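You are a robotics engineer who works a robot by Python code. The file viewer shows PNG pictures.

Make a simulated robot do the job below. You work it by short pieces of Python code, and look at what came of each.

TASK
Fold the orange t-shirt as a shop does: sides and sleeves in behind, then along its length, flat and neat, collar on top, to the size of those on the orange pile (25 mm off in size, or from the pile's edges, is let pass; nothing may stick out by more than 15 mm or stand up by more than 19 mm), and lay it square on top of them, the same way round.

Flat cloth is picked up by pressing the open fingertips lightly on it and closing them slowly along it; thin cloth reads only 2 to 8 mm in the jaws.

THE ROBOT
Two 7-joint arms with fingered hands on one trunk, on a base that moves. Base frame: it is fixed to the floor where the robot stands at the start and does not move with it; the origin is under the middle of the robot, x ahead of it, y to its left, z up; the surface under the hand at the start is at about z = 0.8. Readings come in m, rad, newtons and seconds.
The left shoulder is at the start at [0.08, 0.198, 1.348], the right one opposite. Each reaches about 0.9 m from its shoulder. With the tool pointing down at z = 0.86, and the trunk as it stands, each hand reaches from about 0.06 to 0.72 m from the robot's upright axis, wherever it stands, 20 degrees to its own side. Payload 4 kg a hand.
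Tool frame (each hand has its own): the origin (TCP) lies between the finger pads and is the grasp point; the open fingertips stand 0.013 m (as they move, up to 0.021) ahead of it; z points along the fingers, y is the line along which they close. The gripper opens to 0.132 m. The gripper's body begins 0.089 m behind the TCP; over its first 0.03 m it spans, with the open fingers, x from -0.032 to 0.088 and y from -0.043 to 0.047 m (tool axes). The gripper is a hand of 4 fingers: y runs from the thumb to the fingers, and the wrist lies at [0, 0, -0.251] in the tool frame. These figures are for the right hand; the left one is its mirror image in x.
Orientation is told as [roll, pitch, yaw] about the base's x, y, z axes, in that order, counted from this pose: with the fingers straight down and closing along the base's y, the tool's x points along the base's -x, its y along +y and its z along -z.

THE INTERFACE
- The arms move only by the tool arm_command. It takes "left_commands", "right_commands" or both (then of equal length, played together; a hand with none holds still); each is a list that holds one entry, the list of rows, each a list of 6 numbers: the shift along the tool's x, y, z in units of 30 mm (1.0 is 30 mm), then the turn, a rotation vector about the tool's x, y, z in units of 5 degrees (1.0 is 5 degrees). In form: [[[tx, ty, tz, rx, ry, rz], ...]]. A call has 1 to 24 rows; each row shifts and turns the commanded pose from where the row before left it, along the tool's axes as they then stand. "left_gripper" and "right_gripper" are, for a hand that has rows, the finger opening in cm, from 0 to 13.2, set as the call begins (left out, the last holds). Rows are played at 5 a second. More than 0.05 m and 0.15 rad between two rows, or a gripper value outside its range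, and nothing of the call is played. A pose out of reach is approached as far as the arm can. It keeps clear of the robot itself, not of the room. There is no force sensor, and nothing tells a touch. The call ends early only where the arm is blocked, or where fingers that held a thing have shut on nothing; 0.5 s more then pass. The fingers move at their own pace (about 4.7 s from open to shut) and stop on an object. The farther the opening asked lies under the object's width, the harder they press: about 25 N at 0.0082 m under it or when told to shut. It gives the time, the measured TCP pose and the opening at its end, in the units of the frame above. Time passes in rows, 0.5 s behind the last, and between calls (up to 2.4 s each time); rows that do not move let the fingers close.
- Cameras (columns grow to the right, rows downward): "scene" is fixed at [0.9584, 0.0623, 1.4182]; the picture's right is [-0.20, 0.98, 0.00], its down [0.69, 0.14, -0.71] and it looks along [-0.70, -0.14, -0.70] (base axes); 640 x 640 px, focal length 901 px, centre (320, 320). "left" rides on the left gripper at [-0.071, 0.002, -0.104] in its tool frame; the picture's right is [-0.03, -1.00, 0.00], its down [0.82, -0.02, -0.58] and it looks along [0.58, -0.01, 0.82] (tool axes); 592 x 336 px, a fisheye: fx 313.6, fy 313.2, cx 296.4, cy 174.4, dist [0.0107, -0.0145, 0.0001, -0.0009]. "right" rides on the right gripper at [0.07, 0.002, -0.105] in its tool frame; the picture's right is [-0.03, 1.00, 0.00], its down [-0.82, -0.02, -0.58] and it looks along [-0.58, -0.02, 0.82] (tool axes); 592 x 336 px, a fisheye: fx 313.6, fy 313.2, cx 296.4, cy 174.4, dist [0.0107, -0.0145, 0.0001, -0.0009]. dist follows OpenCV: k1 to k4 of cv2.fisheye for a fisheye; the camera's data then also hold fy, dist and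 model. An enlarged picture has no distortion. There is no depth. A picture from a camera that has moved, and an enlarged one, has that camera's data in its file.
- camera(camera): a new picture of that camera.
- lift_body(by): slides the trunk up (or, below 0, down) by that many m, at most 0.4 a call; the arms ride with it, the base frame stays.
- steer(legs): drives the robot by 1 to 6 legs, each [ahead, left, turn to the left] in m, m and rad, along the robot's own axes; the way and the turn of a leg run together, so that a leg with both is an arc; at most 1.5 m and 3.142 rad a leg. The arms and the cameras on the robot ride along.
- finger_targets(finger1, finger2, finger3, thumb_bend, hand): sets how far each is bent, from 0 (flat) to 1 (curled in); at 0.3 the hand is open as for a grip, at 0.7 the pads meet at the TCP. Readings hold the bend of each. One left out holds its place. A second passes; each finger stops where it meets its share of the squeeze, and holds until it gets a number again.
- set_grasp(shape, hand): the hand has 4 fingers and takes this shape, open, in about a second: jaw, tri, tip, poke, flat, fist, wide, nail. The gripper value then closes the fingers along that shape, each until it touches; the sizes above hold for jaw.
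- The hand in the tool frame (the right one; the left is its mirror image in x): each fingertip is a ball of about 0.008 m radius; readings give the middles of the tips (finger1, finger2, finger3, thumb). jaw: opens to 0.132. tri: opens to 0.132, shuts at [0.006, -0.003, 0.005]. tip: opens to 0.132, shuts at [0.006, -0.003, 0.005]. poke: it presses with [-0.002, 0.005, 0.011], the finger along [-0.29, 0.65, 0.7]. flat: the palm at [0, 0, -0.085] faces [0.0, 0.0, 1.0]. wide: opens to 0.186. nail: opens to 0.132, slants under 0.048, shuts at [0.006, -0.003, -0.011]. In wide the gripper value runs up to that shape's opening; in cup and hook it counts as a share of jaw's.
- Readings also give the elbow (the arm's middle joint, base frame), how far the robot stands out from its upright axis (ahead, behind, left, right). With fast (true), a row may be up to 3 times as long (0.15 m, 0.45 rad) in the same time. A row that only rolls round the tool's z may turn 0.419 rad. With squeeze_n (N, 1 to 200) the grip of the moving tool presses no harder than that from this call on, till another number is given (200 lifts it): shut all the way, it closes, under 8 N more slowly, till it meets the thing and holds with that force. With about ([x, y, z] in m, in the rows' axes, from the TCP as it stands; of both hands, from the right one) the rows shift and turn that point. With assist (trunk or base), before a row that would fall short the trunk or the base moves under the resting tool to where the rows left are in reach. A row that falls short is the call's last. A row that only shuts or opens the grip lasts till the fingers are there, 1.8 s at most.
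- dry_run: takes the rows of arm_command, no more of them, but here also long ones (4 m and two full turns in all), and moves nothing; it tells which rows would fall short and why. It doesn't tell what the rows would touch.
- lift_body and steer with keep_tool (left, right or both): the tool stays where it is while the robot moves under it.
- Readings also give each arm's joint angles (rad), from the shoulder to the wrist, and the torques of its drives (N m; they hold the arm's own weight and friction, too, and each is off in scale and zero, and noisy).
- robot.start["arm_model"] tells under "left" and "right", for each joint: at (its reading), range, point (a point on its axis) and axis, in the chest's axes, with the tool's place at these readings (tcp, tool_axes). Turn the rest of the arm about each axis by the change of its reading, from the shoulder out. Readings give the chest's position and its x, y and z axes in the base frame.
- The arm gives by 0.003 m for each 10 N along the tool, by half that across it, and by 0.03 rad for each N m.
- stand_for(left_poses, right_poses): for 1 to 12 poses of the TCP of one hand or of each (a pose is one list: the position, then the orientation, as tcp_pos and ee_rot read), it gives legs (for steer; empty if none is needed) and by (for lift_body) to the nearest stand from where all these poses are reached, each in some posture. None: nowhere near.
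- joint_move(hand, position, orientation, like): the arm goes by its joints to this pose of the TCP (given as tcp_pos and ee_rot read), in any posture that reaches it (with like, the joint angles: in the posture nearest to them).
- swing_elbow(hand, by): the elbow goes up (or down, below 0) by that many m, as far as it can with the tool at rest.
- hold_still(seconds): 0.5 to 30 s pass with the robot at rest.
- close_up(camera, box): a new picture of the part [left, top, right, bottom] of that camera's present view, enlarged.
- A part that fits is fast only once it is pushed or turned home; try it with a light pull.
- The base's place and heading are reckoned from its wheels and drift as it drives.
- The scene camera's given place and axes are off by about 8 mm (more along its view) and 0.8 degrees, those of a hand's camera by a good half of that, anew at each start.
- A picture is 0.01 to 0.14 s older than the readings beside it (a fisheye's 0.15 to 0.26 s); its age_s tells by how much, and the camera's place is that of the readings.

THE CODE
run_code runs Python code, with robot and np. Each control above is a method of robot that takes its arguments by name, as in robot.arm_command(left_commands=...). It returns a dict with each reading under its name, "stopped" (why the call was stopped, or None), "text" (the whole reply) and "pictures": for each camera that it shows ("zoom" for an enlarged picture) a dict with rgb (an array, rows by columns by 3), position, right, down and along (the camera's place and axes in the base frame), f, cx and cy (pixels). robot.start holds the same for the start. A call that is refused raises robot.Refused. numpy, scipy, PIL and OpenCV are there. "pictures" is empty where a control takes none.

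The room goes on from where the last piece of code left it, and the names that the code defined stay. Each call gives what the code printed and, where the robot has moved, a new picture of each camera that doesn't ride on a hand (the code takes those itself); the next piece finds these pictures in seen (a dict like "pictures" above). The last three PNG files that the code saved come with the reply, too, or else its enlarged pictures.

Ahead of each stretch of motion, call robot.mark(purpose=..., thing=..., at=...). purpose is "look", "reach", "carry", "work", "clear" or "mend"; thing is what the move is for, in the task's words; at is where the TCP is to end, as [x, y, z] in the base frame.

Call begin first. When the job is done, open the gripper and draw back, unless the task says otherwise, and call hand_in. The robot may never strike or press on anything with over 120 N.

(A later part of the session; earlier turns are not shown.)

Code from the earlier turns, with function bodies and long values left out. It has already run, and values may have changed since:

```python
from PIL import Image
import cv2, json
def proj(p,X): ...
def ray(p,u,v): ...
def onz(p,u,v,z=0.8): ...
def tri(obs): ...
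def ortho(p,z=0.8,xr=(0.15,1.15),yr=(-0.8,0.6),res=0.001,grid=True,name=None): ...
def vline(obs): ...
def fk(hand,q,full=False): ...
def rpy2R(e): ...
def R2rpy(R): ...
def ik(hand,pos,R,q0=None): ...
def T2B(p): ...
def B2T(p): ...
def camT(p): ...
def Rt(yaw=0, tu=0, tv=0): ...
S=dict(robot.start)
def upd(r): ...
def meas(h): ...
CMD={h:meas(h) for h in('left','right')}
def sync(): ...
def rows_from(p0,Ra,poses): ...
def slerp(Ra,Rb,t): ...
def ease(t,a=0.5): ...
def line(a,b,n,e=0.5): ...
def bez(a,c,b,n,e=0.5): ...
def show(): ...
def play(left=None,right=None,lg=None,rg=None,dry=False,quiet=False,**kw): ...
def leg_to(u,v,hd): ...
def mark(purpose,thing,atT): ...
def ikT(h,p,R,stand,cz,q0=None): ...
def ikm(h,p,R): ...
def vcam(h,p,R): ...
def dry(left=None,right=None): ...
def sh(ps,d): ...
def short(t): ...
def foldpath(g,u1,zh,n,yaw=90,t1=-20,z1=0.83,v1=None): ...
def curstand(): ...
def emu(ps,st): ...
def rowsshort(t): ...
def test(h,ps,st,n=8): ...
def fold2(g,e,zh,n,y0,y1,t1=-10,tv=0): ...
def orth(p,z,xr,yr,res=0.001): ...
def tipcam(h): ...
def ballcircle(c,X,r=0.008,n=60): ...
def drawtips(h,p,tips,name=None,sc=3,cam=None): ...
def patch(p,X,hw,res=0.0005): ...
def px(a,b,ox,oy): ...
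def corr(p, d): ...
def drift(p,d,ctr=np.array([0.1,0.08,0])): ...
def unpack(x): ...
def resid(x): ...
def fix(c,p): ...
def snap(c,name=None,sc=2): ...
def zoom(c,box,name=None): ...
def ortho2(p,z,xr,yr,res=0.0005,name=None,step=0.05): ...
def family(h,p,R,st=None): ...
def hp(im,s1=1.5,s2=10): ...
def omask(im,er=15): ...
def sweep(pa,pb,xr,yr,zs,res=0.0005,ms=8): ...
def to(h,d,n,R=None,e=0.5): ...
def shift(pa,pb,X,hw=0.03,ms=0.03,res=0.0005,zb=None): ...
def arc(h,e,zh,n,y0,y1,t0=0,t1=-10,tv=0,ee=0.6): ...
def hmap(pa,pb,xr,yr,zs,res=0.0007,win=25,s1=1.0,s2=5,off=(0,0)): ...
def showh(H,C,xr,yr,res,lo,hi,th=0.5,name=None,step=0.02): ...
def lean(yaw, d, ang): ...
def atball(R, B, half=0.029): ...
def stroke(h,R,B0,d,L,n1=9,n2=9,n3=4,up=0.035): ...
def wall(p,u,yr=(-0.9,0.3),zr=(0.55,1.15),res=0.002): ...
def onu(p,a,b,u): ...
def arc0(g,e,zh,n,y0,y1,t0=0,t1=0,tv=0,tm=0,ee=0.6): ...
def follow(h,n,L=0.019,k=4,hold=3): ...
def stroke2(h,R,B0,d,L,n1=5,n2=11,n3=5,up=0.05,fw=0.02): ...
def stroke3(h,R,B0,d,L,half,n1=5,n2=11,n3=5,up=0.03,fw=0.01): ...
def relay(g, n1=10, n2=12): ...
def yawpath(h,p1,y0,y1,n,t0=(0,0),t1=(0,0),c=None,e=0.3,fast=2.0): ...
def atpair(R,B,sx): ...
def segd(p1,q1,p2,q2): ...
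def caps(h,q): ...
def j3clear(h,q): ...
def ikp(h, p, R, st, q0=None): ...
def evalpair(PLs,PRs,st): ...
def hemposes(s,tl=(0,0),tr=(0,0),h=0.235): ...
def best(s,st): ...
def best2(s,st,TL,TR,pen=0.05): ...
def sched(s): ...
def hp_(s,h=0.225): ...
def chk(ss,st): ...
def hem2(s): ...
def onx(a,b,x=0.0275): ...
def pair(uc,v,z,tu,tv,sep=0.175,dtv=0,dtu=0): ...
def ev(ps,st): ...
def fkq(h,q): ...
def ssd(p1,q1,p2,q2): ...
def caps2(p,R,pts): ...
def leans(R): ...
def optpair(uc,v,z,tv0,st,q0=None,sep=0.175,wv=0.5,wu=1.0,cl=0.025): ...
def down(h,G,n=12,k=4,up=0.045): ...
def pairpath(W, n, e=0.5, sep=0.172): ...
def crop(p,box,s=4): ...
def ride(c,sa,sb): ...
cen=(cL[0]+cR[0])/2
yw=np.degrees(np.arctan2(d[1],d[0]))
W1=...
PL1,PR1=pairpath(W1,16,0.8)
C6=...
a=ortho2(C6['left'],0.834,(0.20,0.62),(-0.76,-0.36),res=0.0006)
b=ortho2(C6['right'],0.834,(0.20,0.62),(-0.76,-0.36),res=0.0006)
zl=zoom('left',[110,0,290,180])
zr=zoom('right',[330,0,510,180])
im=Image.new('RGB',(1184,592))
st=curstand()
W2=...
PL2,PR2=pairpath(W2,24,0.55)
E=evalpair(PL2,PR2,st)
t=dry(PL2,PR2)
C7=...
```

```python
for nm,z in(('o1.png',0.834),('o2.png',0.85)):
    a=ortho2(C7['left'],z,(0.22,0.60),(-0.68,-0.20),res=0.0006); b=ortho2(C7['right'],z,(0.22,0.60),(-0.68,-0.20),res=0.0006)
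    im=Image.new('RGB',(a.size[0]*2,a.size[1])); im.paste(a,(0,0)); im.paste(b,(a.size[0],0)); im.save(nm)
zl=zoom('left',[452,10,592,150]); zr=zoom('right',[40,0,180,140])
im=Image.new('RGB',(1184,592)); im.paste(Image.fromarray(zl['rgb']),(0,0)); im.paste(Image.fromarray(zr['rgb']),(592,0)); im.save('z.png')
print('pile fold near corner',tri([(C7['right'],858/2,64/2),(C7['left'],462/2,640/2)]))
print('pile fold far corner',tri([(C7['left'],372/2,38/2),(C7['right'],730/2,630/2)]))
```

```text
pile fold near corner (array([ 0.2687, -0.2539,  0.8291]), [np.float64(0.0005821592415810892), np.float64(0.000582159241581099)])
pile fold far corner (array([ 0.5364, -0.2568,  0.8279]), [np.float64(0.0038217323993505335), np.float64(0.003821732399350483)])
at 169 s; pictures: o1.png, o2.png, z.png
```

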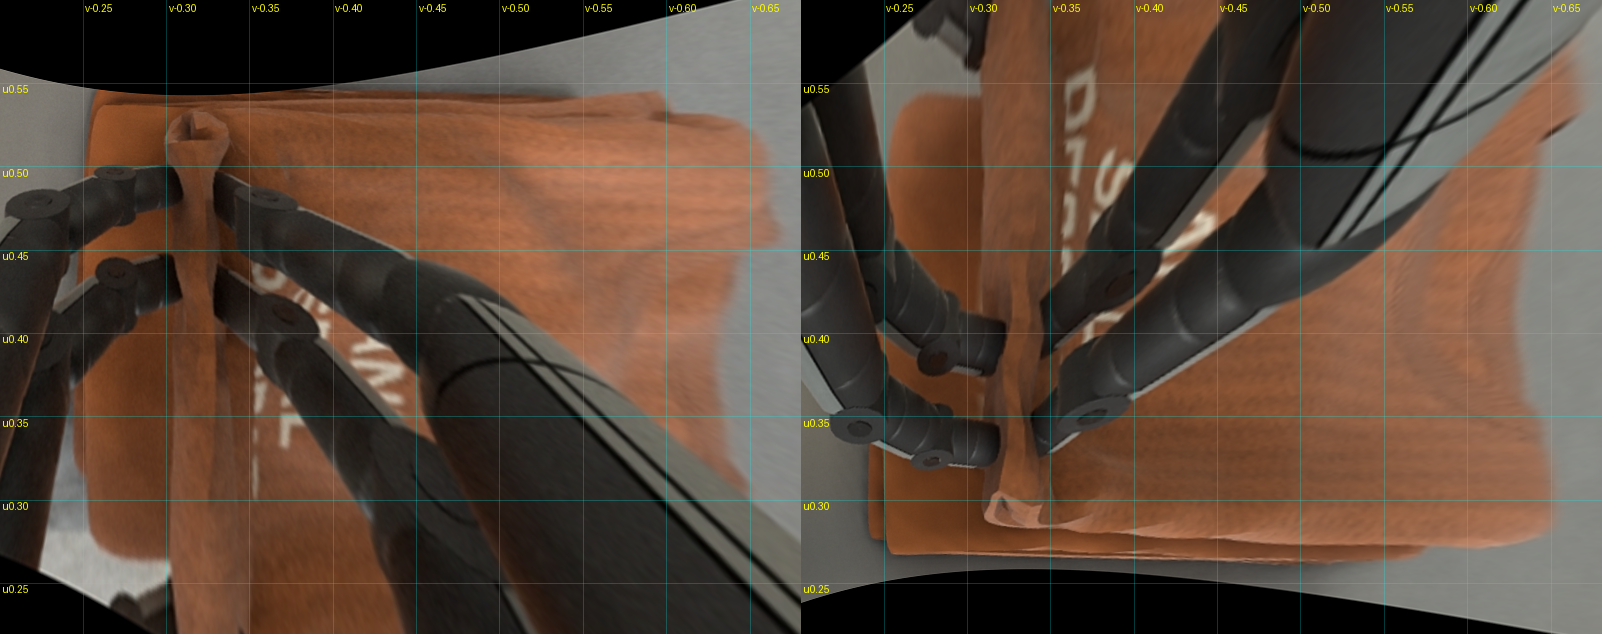

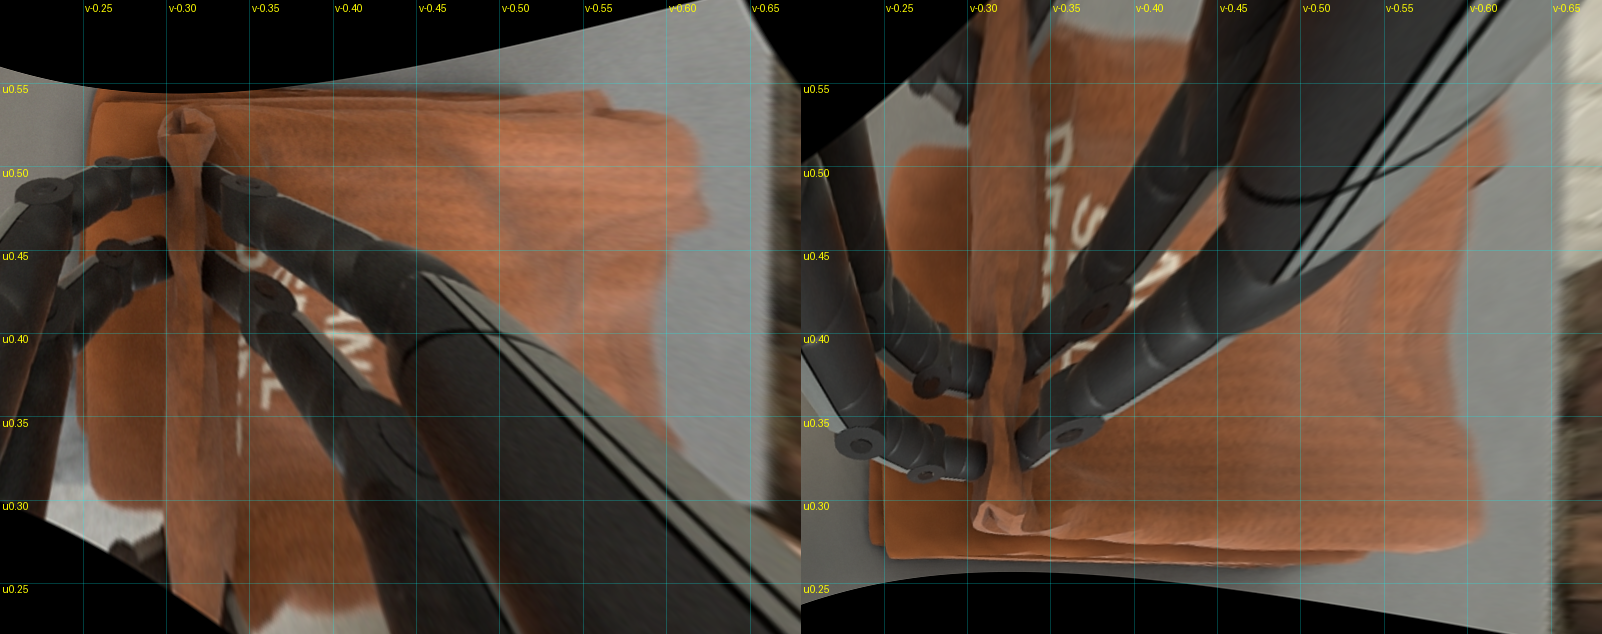

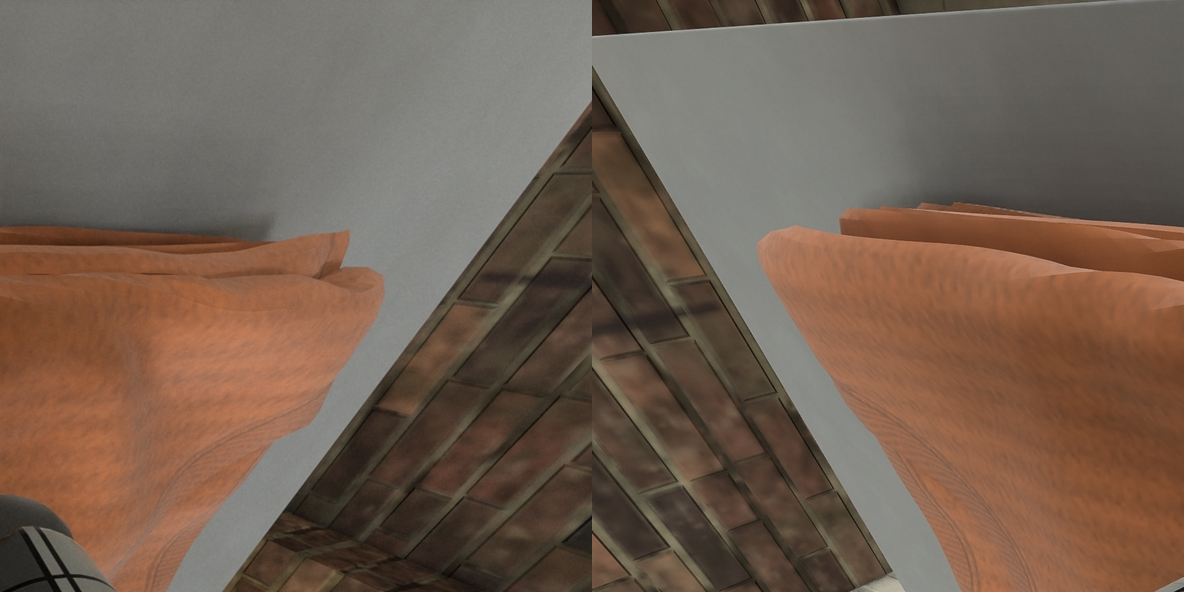

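```python
zl2=zoom('left',[480,70,592,260]); zr2=zoom('right',[50,70,162,260])
print(zl2['rgb'].shape)
im=Image.new('RGB',(zl2['rgb'].shape[1]*2,zl2['rgb'].shape[0])); im.paste(Image.fromarray(zl2['rgb']),(0,0)); im.paste(Image.fromarray(zr2['rgb']),(zl2['rgb'].shape[1],0)); im=im.resize((im.size[0]*2,im.size[1]*2),Image.LANCZOS); im.save('z.png')
print('far neck',tri([(C7['left'],1120/2,225/2),(C7['right'],218/2,392/2)]))
print('print S',tri([(C7['left'],697/2,515/2),(C7['right'],462/2,375/2)]))
zs=zoom('scene',[0,60,160,220],'zs.png')
```

```text
(592, 592, 3)
far neck (array([ 0.4754, -0.5857,  0.8637]), [np.float64(0.0020522246482223387), np.float64(0.0020522246482223743)])
print S (array([ 0.3726, -0.3529,  0.8658]), [np.float64(0.004074614422883164), np.float64(0.004074614422883345)])
at 169 s; pictures: zs.png
```

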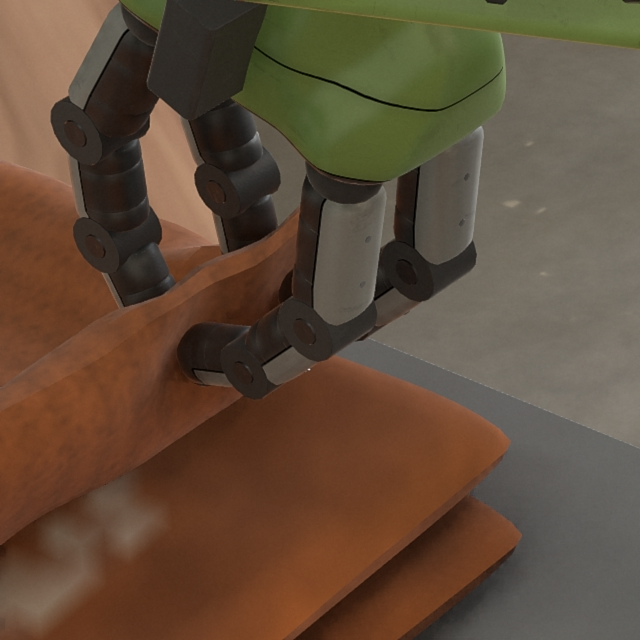

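```python
zl2=zoom('left',[440,60,592,260]); zr2=zoom('right',[40,40,192,240])
Image.fromarray(zl2['rgb']).resize((1000,1000),Image.LANCZOS).save('za.png'); Image.fromarray(zr2['rgb']).resize((1000,1000),Image.LANCZOS).save('zb.png')
ims=[]
for z in(0.85,0.858,0.866):
    ims.append([ortho2(p,z,(0.26,0.56),(-0.66,-0.46),res=0.0005,step=0.02) for p in(zl2,zr2)])
w,h=ims[0][0].size; im=Image.new('RGB',(w*3,h*2))
for i in range(3):
    for j in range(2): im.paste(ims[i][j],(i*w,j*h))
im.save('oc.png')
```

```text
at 169 s; pictures: za.png, zb.png, oc.png
```

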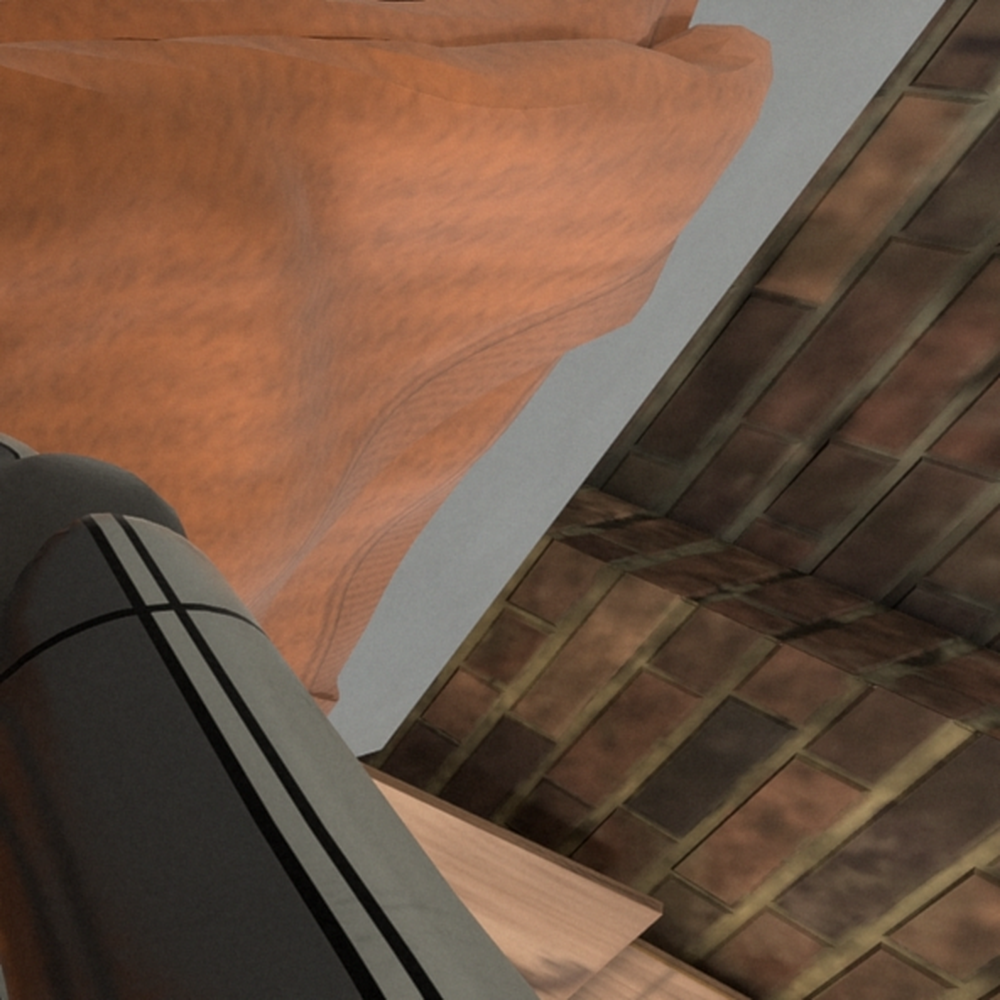

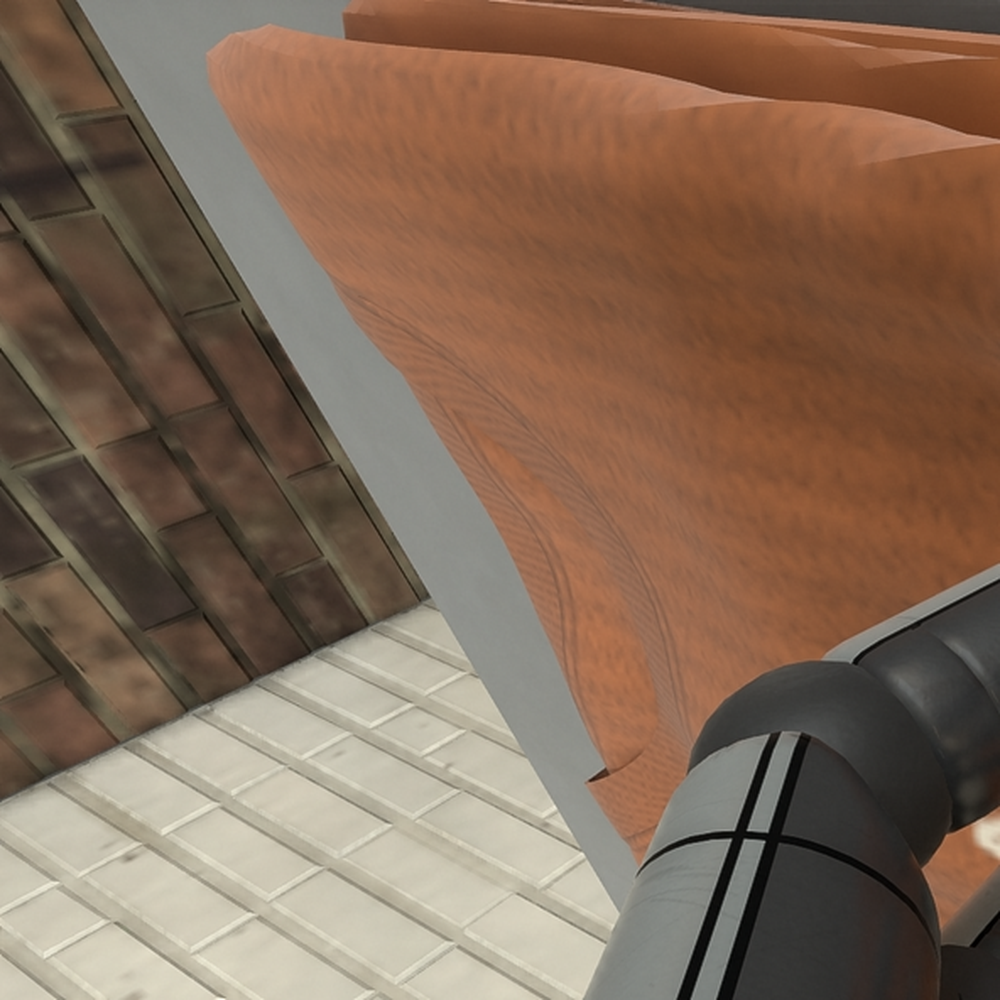

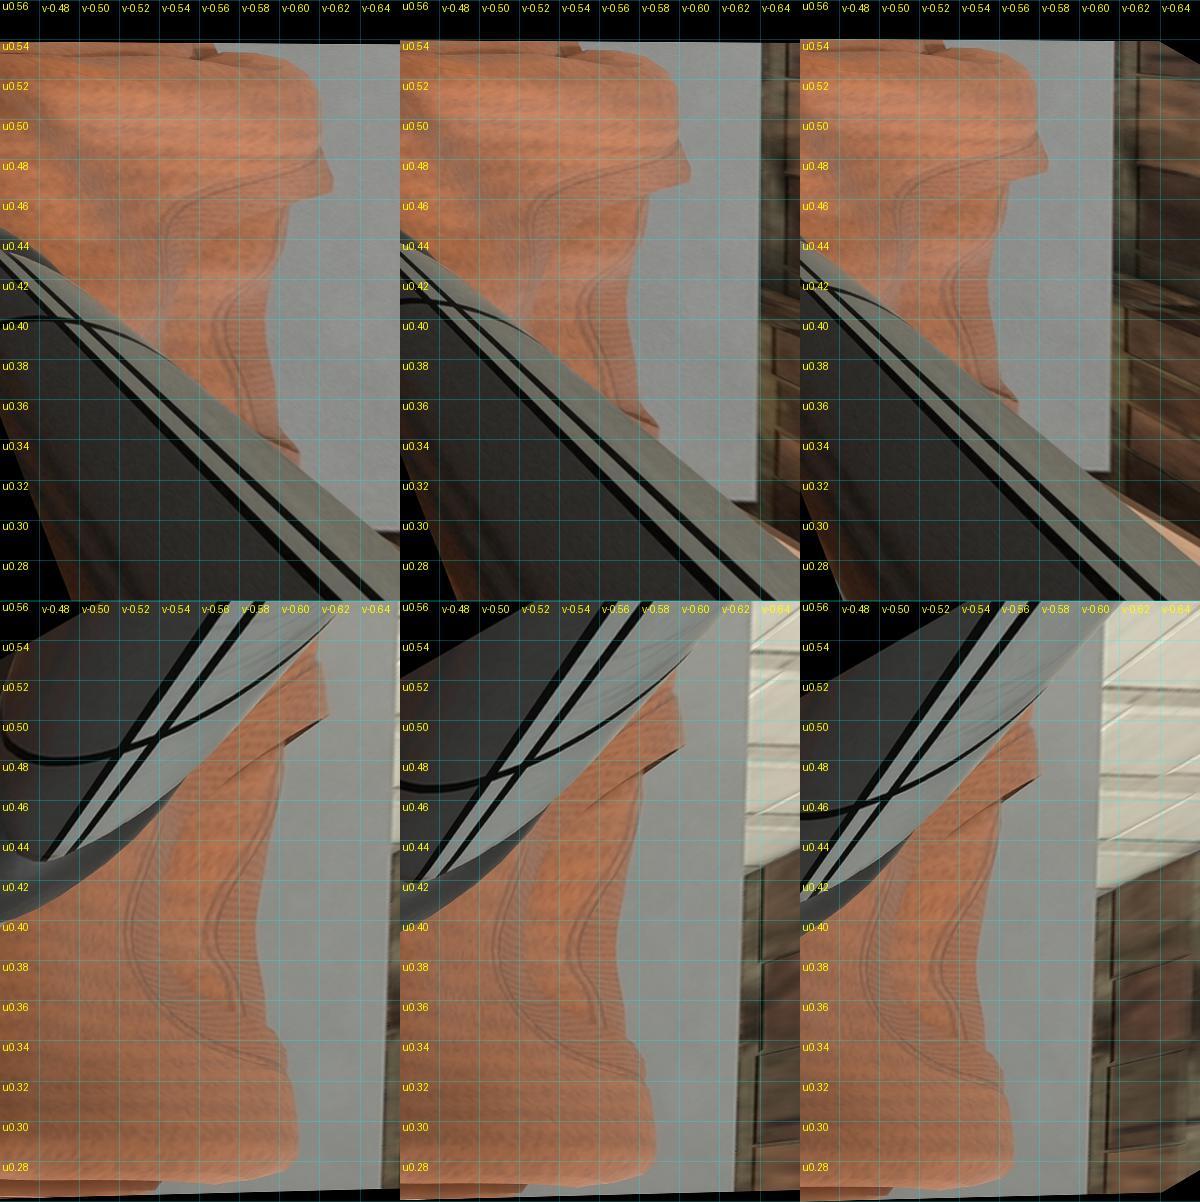

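```python
st=curstand()
W3=[(0.4055,-0.295,0.895,0,0,-19,2,-27),(0.4055,-0.284,0.873,0,0,-17.5,2,-25),(0.4055,-0.277,0.855,0,0,-16,2,-23)]
PL3,PR3=pairpath(W3,6,0.8)
oL=line(PL3[-1],(PL3[-1][0]+[0,0.021,0.002],PL3[-1][1]),4,0); oR=line(PR3[-1],(PR3[-1][0]+[0,0.020,0.001],PR3[-1][1]),4,0)
E=evalpair(PL3+oL,PR3+oR,st); print((E*1000).round(0).T)
t=dry(PL3+oL,PR3+oR); print(t)
if 'every row' in t and E[:,2].min()>0.016:
    mark('carry','folded orange t-shirt onto the orange pile',PL3[-1][0])
    r=play(PL3,PR3); print(r['stopped'])
    if not r['stopped']:
        mark('clear','folded orange t-shirt',oL[-1][0])
        r=play(oL+[oL[-1]]*1,oR+[oR[-1]]*1,5.0,5.0); print(r['stopped'])
    C8={c:snap(c,'c8_'+c+'.png') for c in ['left','right']}
    zs=zoom('scene',[0,100,160,260],'zs.png')
```

```text
[[  0.   0.   0.   0.   0.   0.   0.   0.   0.   0.]
 [  0.   0.   0.   0.   0.   0.   0.   0.   0.   0.]
 [ 26.  26.  26.  27.  27.  28.  27.  25.  24.  23.]
 [ 35.  35.  35.  34.  34.  34.  33.  32.  30.  29.]
 [117. 118. 118. 117. 117. 117. 118. 119. 119. 120.]]
every row is in reach
left T [ 0.4921 -0.2792  0.8622] err [ 0.5596 -2.1632  7.2   ] rot err [-1.02 -0.23  0.09] gap 0.0012 q [-0.183, -0.473, 0.585, 1.548, 2.791, 1.698, -1.127] tq [1.45, -0.32, 2.16, 0.81, -1.3, 0.23, 0.03]
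right T [ 0.3198 -0.2743  0.8591] err [0.3017 2.6527 4.1   ] rot err [-0.48 -0.06  0.09] gap 0.0004 q [-1.072, -0.543, 0.639, 1.506, 2.039, 2.068, 1.122] tq [-0.23, 2.12, 6.21, 3.39, 0.84, 0.4, -0.27]
t 171.1 base T [ 0.1328 -0.055 ] -45.0 chest z 1.4234
None
left T [ 0.4916 -0.2549  0.8579] err [0.0664 1.0562 0.9   ] rot err [-0.21  0.11  0.2 ] gap 0.0208 q [-0.141, -0.529, 0.586, 1.588, 2.793, 1.705, -1.171] tq [-0.31, 3.29, 7.87, 5.51, 0.24, -0.05, -0.01]
right T [ 0.3198 -0.2561  0.8561] err [0.3096 0.8763 0.1   ] rot err [-0.08  0.12  0.11] gap 0.0208 q [-1.131, -0.525, 0.634, 1.489, 2.032, 2.1, 1.164] tq [0.67, 4.22, 8.29, 5.06, -0.39, -0.24, -0.25]
t 173.4 base T [ 0.1327 -0.0549] -44.89 chest z 1.4231
None
at 174 s; pictures: scene, c8_left.png, c8_right.png, zs.png
```

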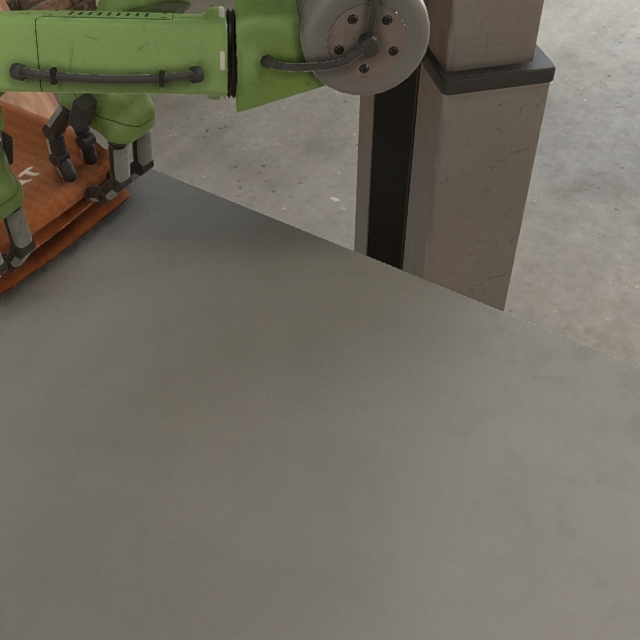

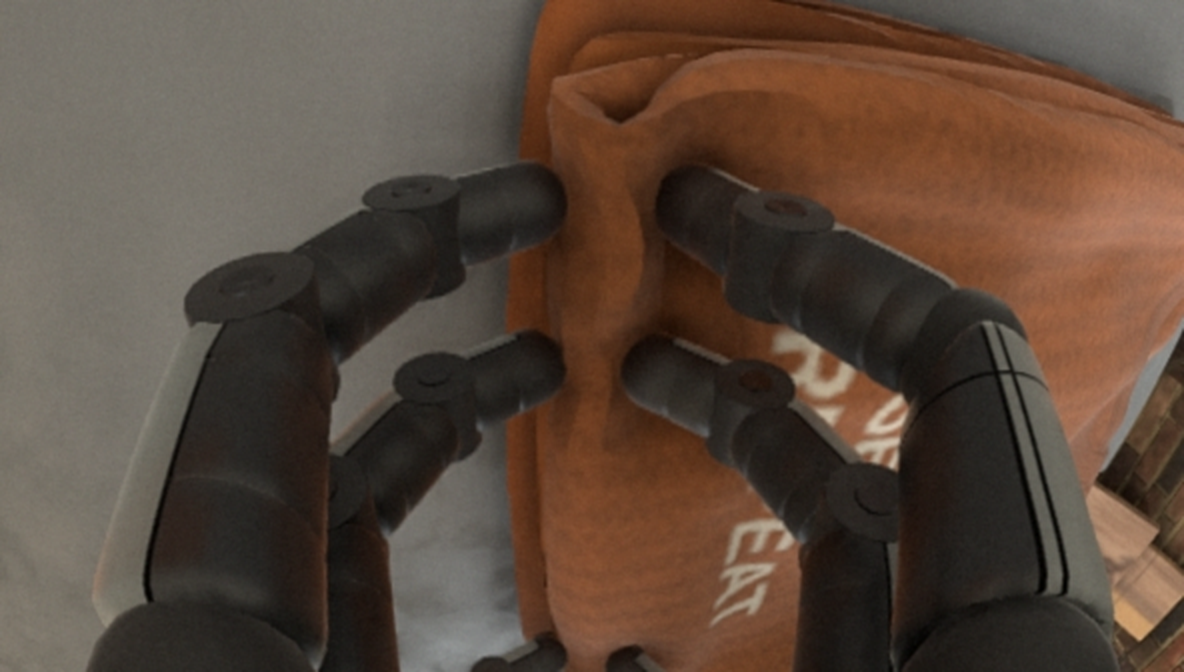

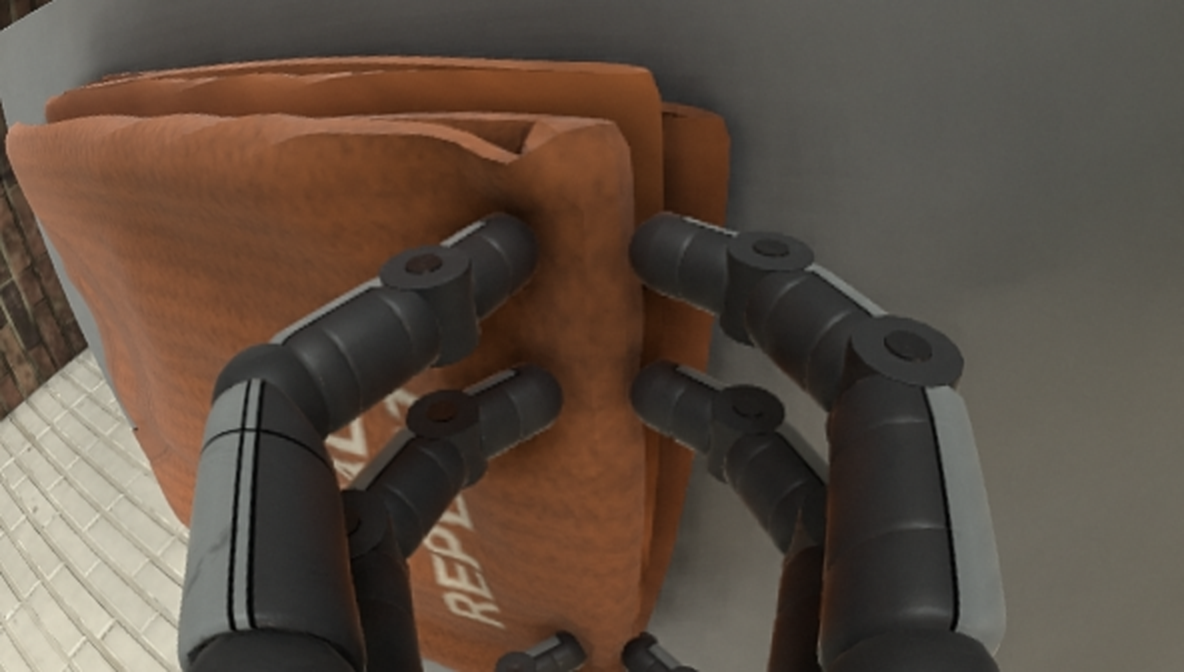

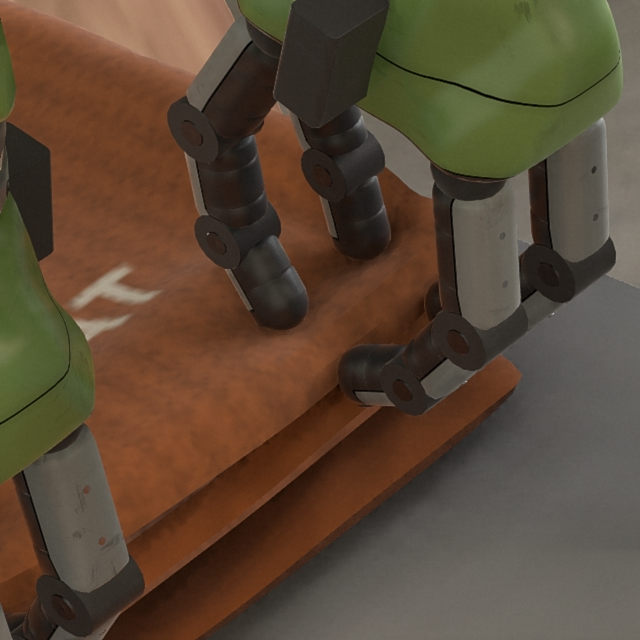

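```python
r=robot.camera(camera='left'); print({k:r[k] for k in r if 'gap' in k or k=='time'})
C8={c:snap(c,'c8_'+c+'.png') for c in ['left','right']}
zs=zoom('scene',[0,100,160,260],'zs.png')
for h in CMD: print(h,np.round(S[h+'_fingertips'],4).tolist())
```

```text
{}
left [[-0.0186, 0.0142, 0.0045], [0.018, 0.0149, 0.0044], [0.0174, -0.013, 0.0036], [-0.019, -0.016, 0.0038]]
right [[0.018, 0.0153, 0.0039], [-0.0189, 0.0169, 0.0032], [-0.0178, -0.0137, 0.0034], [0.0191, -0.0181, 0.0052]]
at 174 s; pictures: c8_left.png, c8_right.png, zs.png
```

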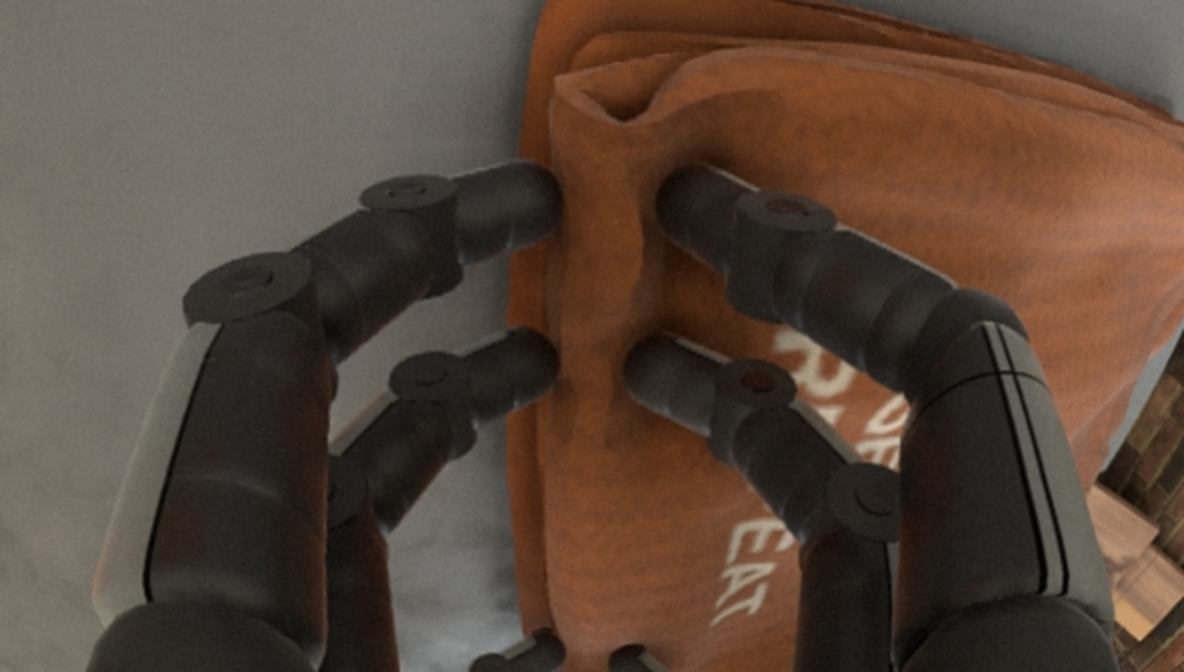

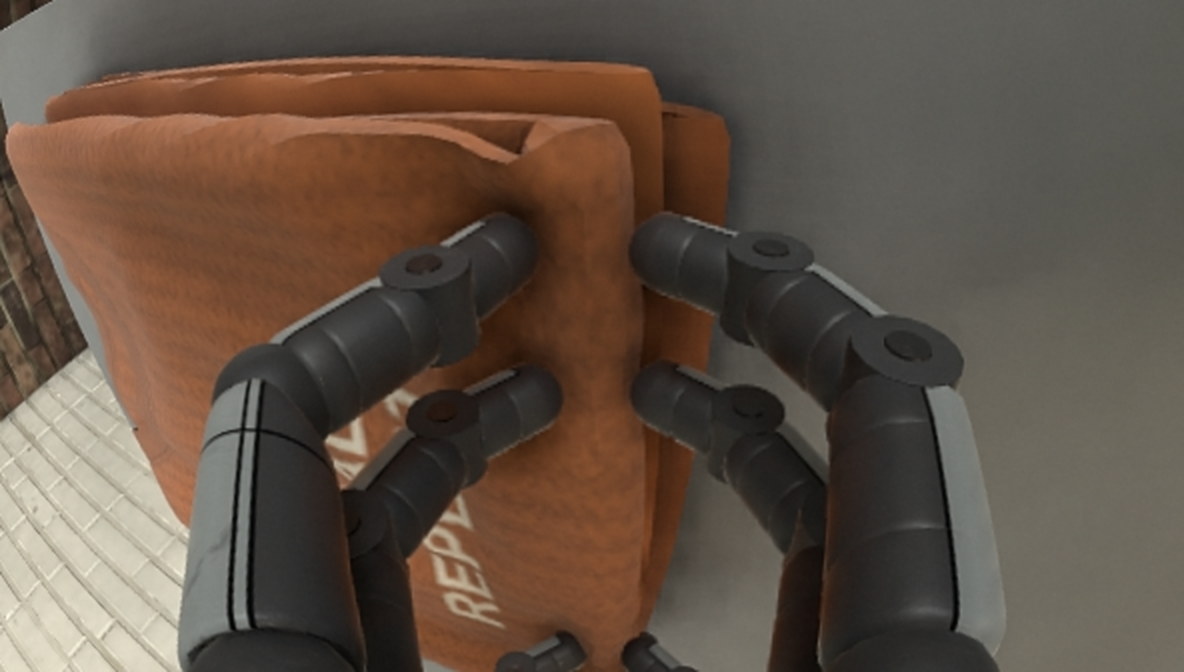

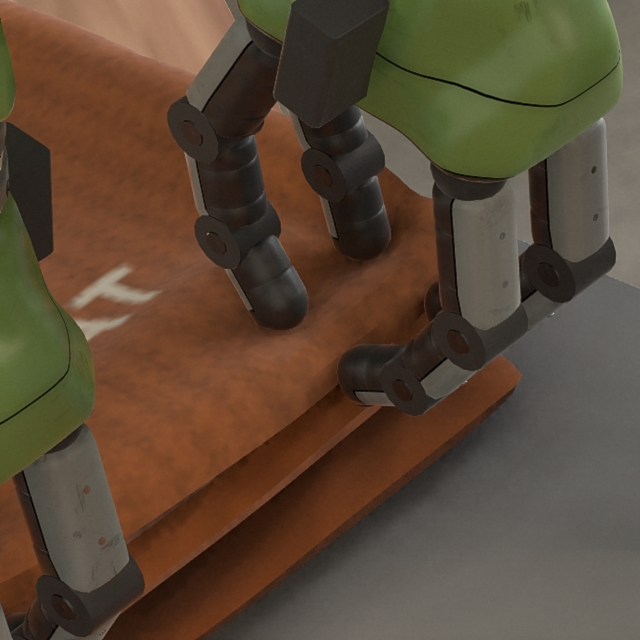

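```python
st=curstand()
def away(h,end,R,n=14):
    p0,R0_=CMD[h]
    first=[(p0+np.array([0,0.002,0.005]),R0_),(p0+np.array([0,0.005,0.016]),R0_),(p0+np.array([0,0.007,0.032]),R0_)]
    a=first[-1]; o=[]
    for i in range(1,n-2):
        t=i/(n-3); t=t*1.25-0.25*t**5 if t<1 else 1; t=min(t,1)
        o.append(((1-t)**2*a[0]+2*t*(1-t)*(a[0]+[0,0.005,0.085])+t*t*np.array(end),slerp(a[1],R,t)))
    return first+o
AL=away('left',[0.555,-0.36,1.03],Rt(0,0,-16)); AR=away('right',[0.29,-0.36,1.03],Rt(0,0,-18))
E=evalpair(AL,AR,st); print((E*1000).round(0).T)
t=dry(AL,AR); print(t)
if 'every row' in t and E[:,2].min()>0.016:
    mark('clear','folded orange t-shirt',AL[-1][0])
    r=play(AL,AR,13.0,13.0,squeeze_n=200); print(r['stopped'])
    C9={c:snap(c,'c9_'+c+'.png') for c in ['left','right']}
    zs=zoom('scene',[0,80,200,280],'zs.png')
```

```text
[[  0.   0.   0.   0.   0.   0.   0.   0.   0.   0.   0.   0.   0.   0.]
 [  0.   0.   0.   0.   0.   0.   0.   0.   0.   0.   0.   0.   0.   0.]
 [ 22.  20.  19.  20.  24.  30.  39.  50.  63.  76.  89. 101. 109. 112.]
 [ 28.  27.  26.  26.  27.  29.  31.  33.  36.  39.  41.  43.  45.  45.]
 [120. 121. 122. 121. 120. 118. 116. 112. 107. 101.  96.  91.  86.  84.]]
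every row is in reach
left T [ 0.5562 -0.3593  1.0301] err [1.1582 0.7436 0.1   ] rot err [-0.1   0.11  0.2 ] gap 0.1288 q [-0.171, -0.206, 0.932, 1.346, 2.452, 2.325, -1.41] tq [0.01, 8.99, 12.28, 6.42, 0.29, -0.08, 0.03]
right T [ 0.291  -0.3599  1.0303] err [0.9574 0.1327 0.3   ] rot err [-0.11  0.17 -0.08] gap 0.1288 q [-0.663, -0.939, 1.241, 1.702, 1.787, 2.538, 0.304] tq [-0.28, 2.71, 9.98, 5.17, -0.36, -0.27, -0.25]
t 177.0 base T [ 0.1327 -0.0549] -45.0 chest z 1.4231
None
at 177 s; pictures: scene, c9_left.png, c9_right.png, zs.png
```

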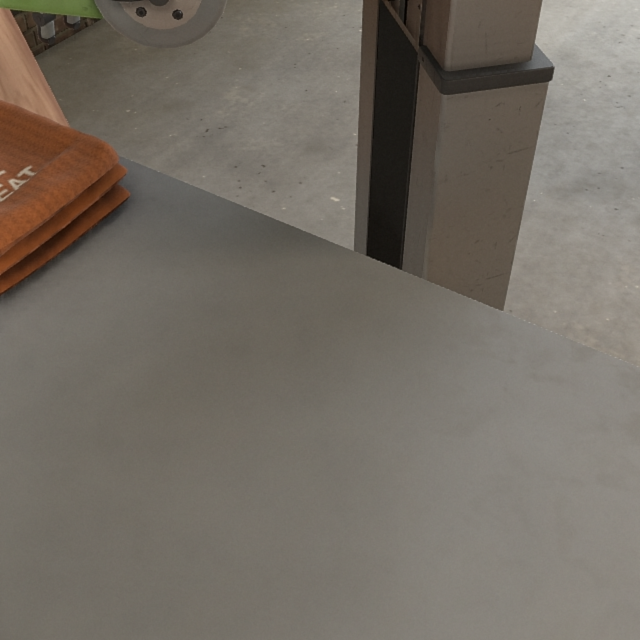

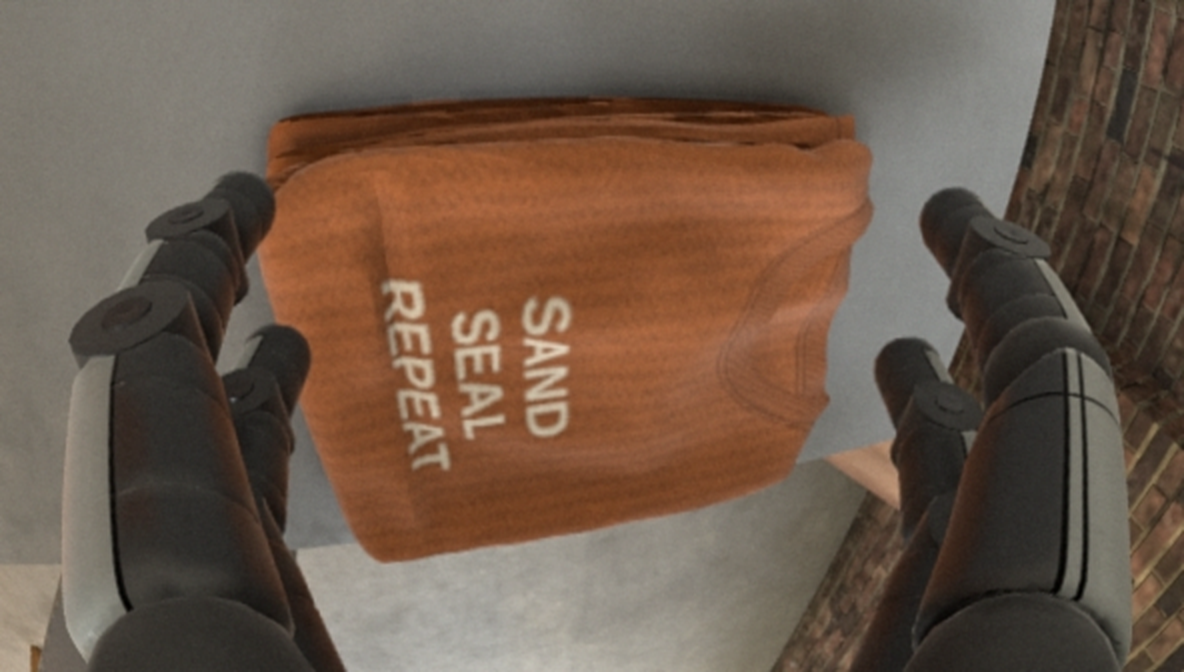

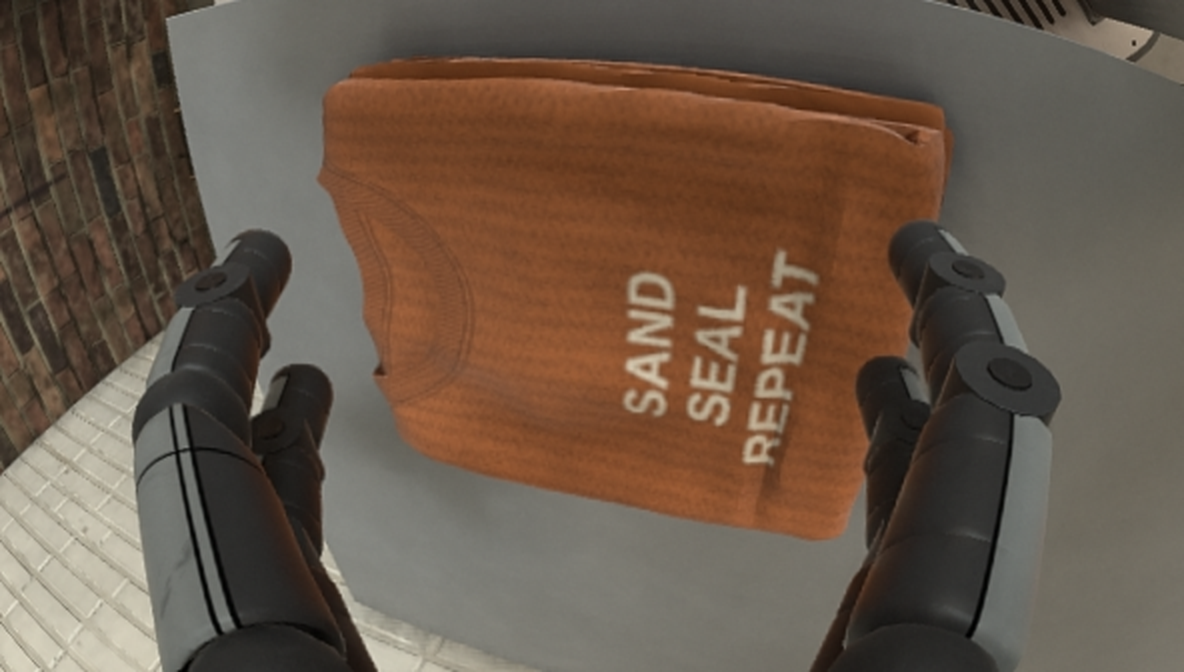

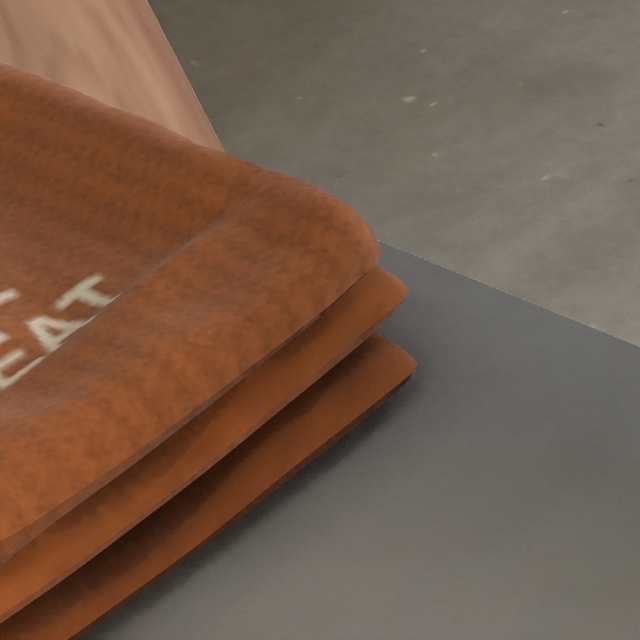

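```python
ZL=zoom('left',[120,0,456,336],'za.png'); ZR=zoom('right',[148,0,484,336],'zb.png')
a=ortho2(ZL,0.858,(0.23,0.58),(-0.65,-0.21),res=0.0005,step=0.02); b=ortho2(ZR,0.858,(0.23,0.58),(-0.65,-0.21),res=0.0005,step=0.02)
im=Image.new('RGB',(a.size[0]*2,a.size[1])); im.paste(a,(0,0)); im.paste(b,(a.size[0],0)); im.save('o1.png')
```

```text
at 177 s; pictures: za.png, zb.png, o1.png
```

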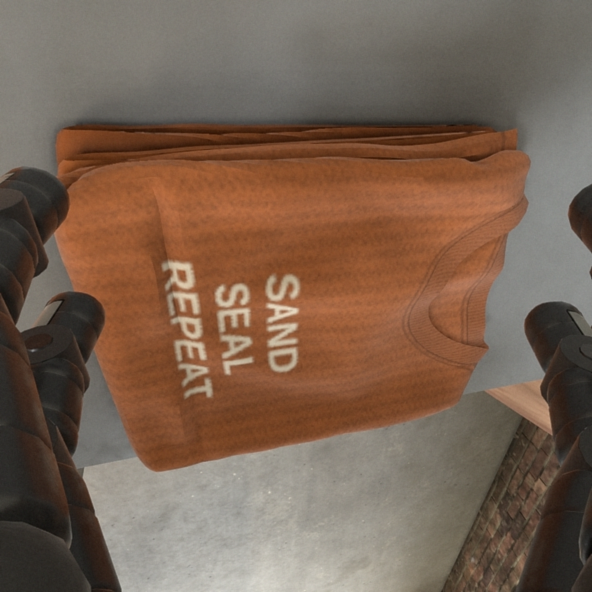

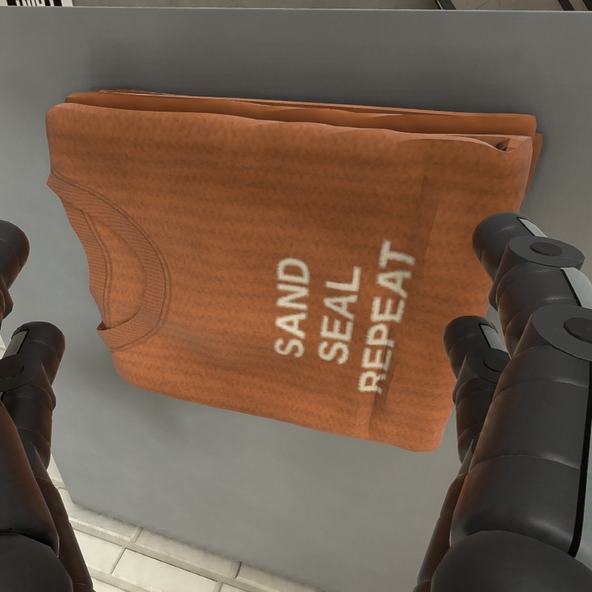

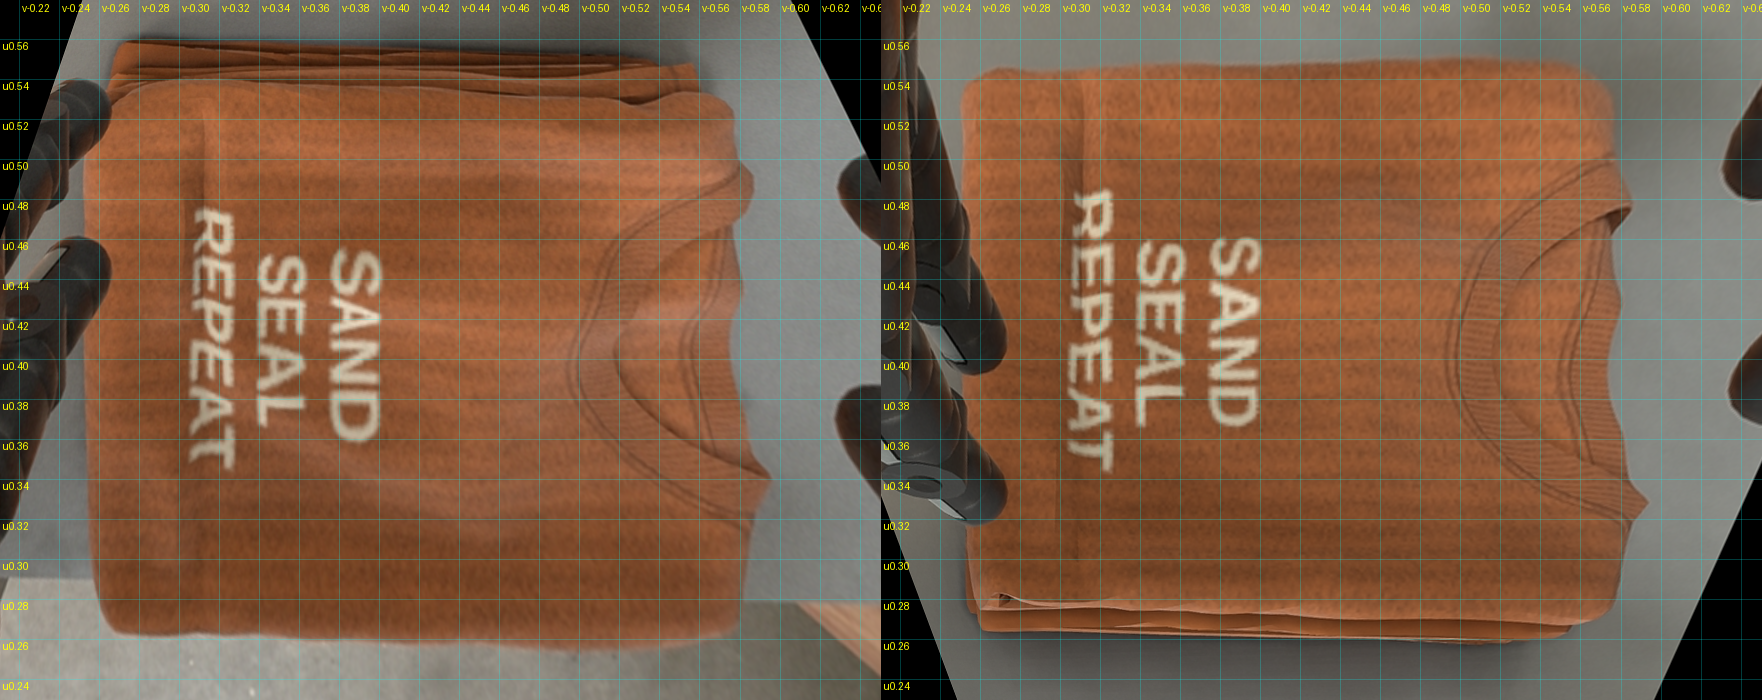

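```python
def tiles(c,boxes): return [zoom(c,b) for b in boxes]
TLs=tiles('left',[[120,40,290,210],[280,40,450,210],[130,140,300,310],[270,120,440,290]])
TRs=tiles('right',[[150,20,320,190],[310,30,480,200],[160,110,330,280],[300,120,470,290]])
def mosaic(T,z,xr,yr,res):
    acc=None
    for p in T:
        a=orth(p,z,xr,yr,res).astype(np.float32); m=cv2.erode((a.sum(2)>10).astype(np.uint8),np.ones((7,7),np.uint8)); w=cv2.distanceTransform(m,cv2.DIST_L2,3)[...,None]**2
        acc=[a*w,w] if acc is None else [acc[0]+a*w,acc[1]+w]
    return (acc[0]/np.maximum(acc[1],1e-6)).astype(np.uint8)
xr,yr,res=(0.25,0.56),(-0.62,-0.23),0.0005
def hm2(TA,TB,zs,off,win=30,s1=1.2,s2=6):
    sc=[]
    for z in zs:
        a=mosaic(TA,z,xr,yr,res); b=mosaic(TB,z,(xr[0]+off[0],xr[1]+off[0]),(yr[0]+off[1],yr[1]+off[1]),res)
        h=min(a.shape[0],b.shape[0]); w=min(a.shape[1],b.shape[1]); a=a[:h,:w]; b=b[:h,:w]
        ha,hb=hp(a,s1,s2),hp(b,s1,s2); f=lambda x:cv2.GaussianBlur(x,(0,0),win/3)
        n=f(ha*hb)/np.sqrt(f(ha*ha)*f(hb*hb)+1e-6); n[~(omask(a,5)&omask(b,5))]=-1; sc.append(n)
    sc=np.array(sc); return np.array(zs)[sc.argmax(0)],sc.max(0)
zs_=np.arange(0.835,0.885,0.0007)
for ov in(-0.002,-0.001,0,0.001,0.002):
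    H,Cc=hm2(TLs,TRs,zs_[::2],(0,ov)); print(ov,Cc[Cc>-1].mean().round(3))
```

```text
-0.002 0.334
-0.001 0.353
0 0.417
0.001 0.504
0.002 0.498
at 177 s; pictures: 469_zoom.png, 470_zoom.png, 471_zoom.png
```

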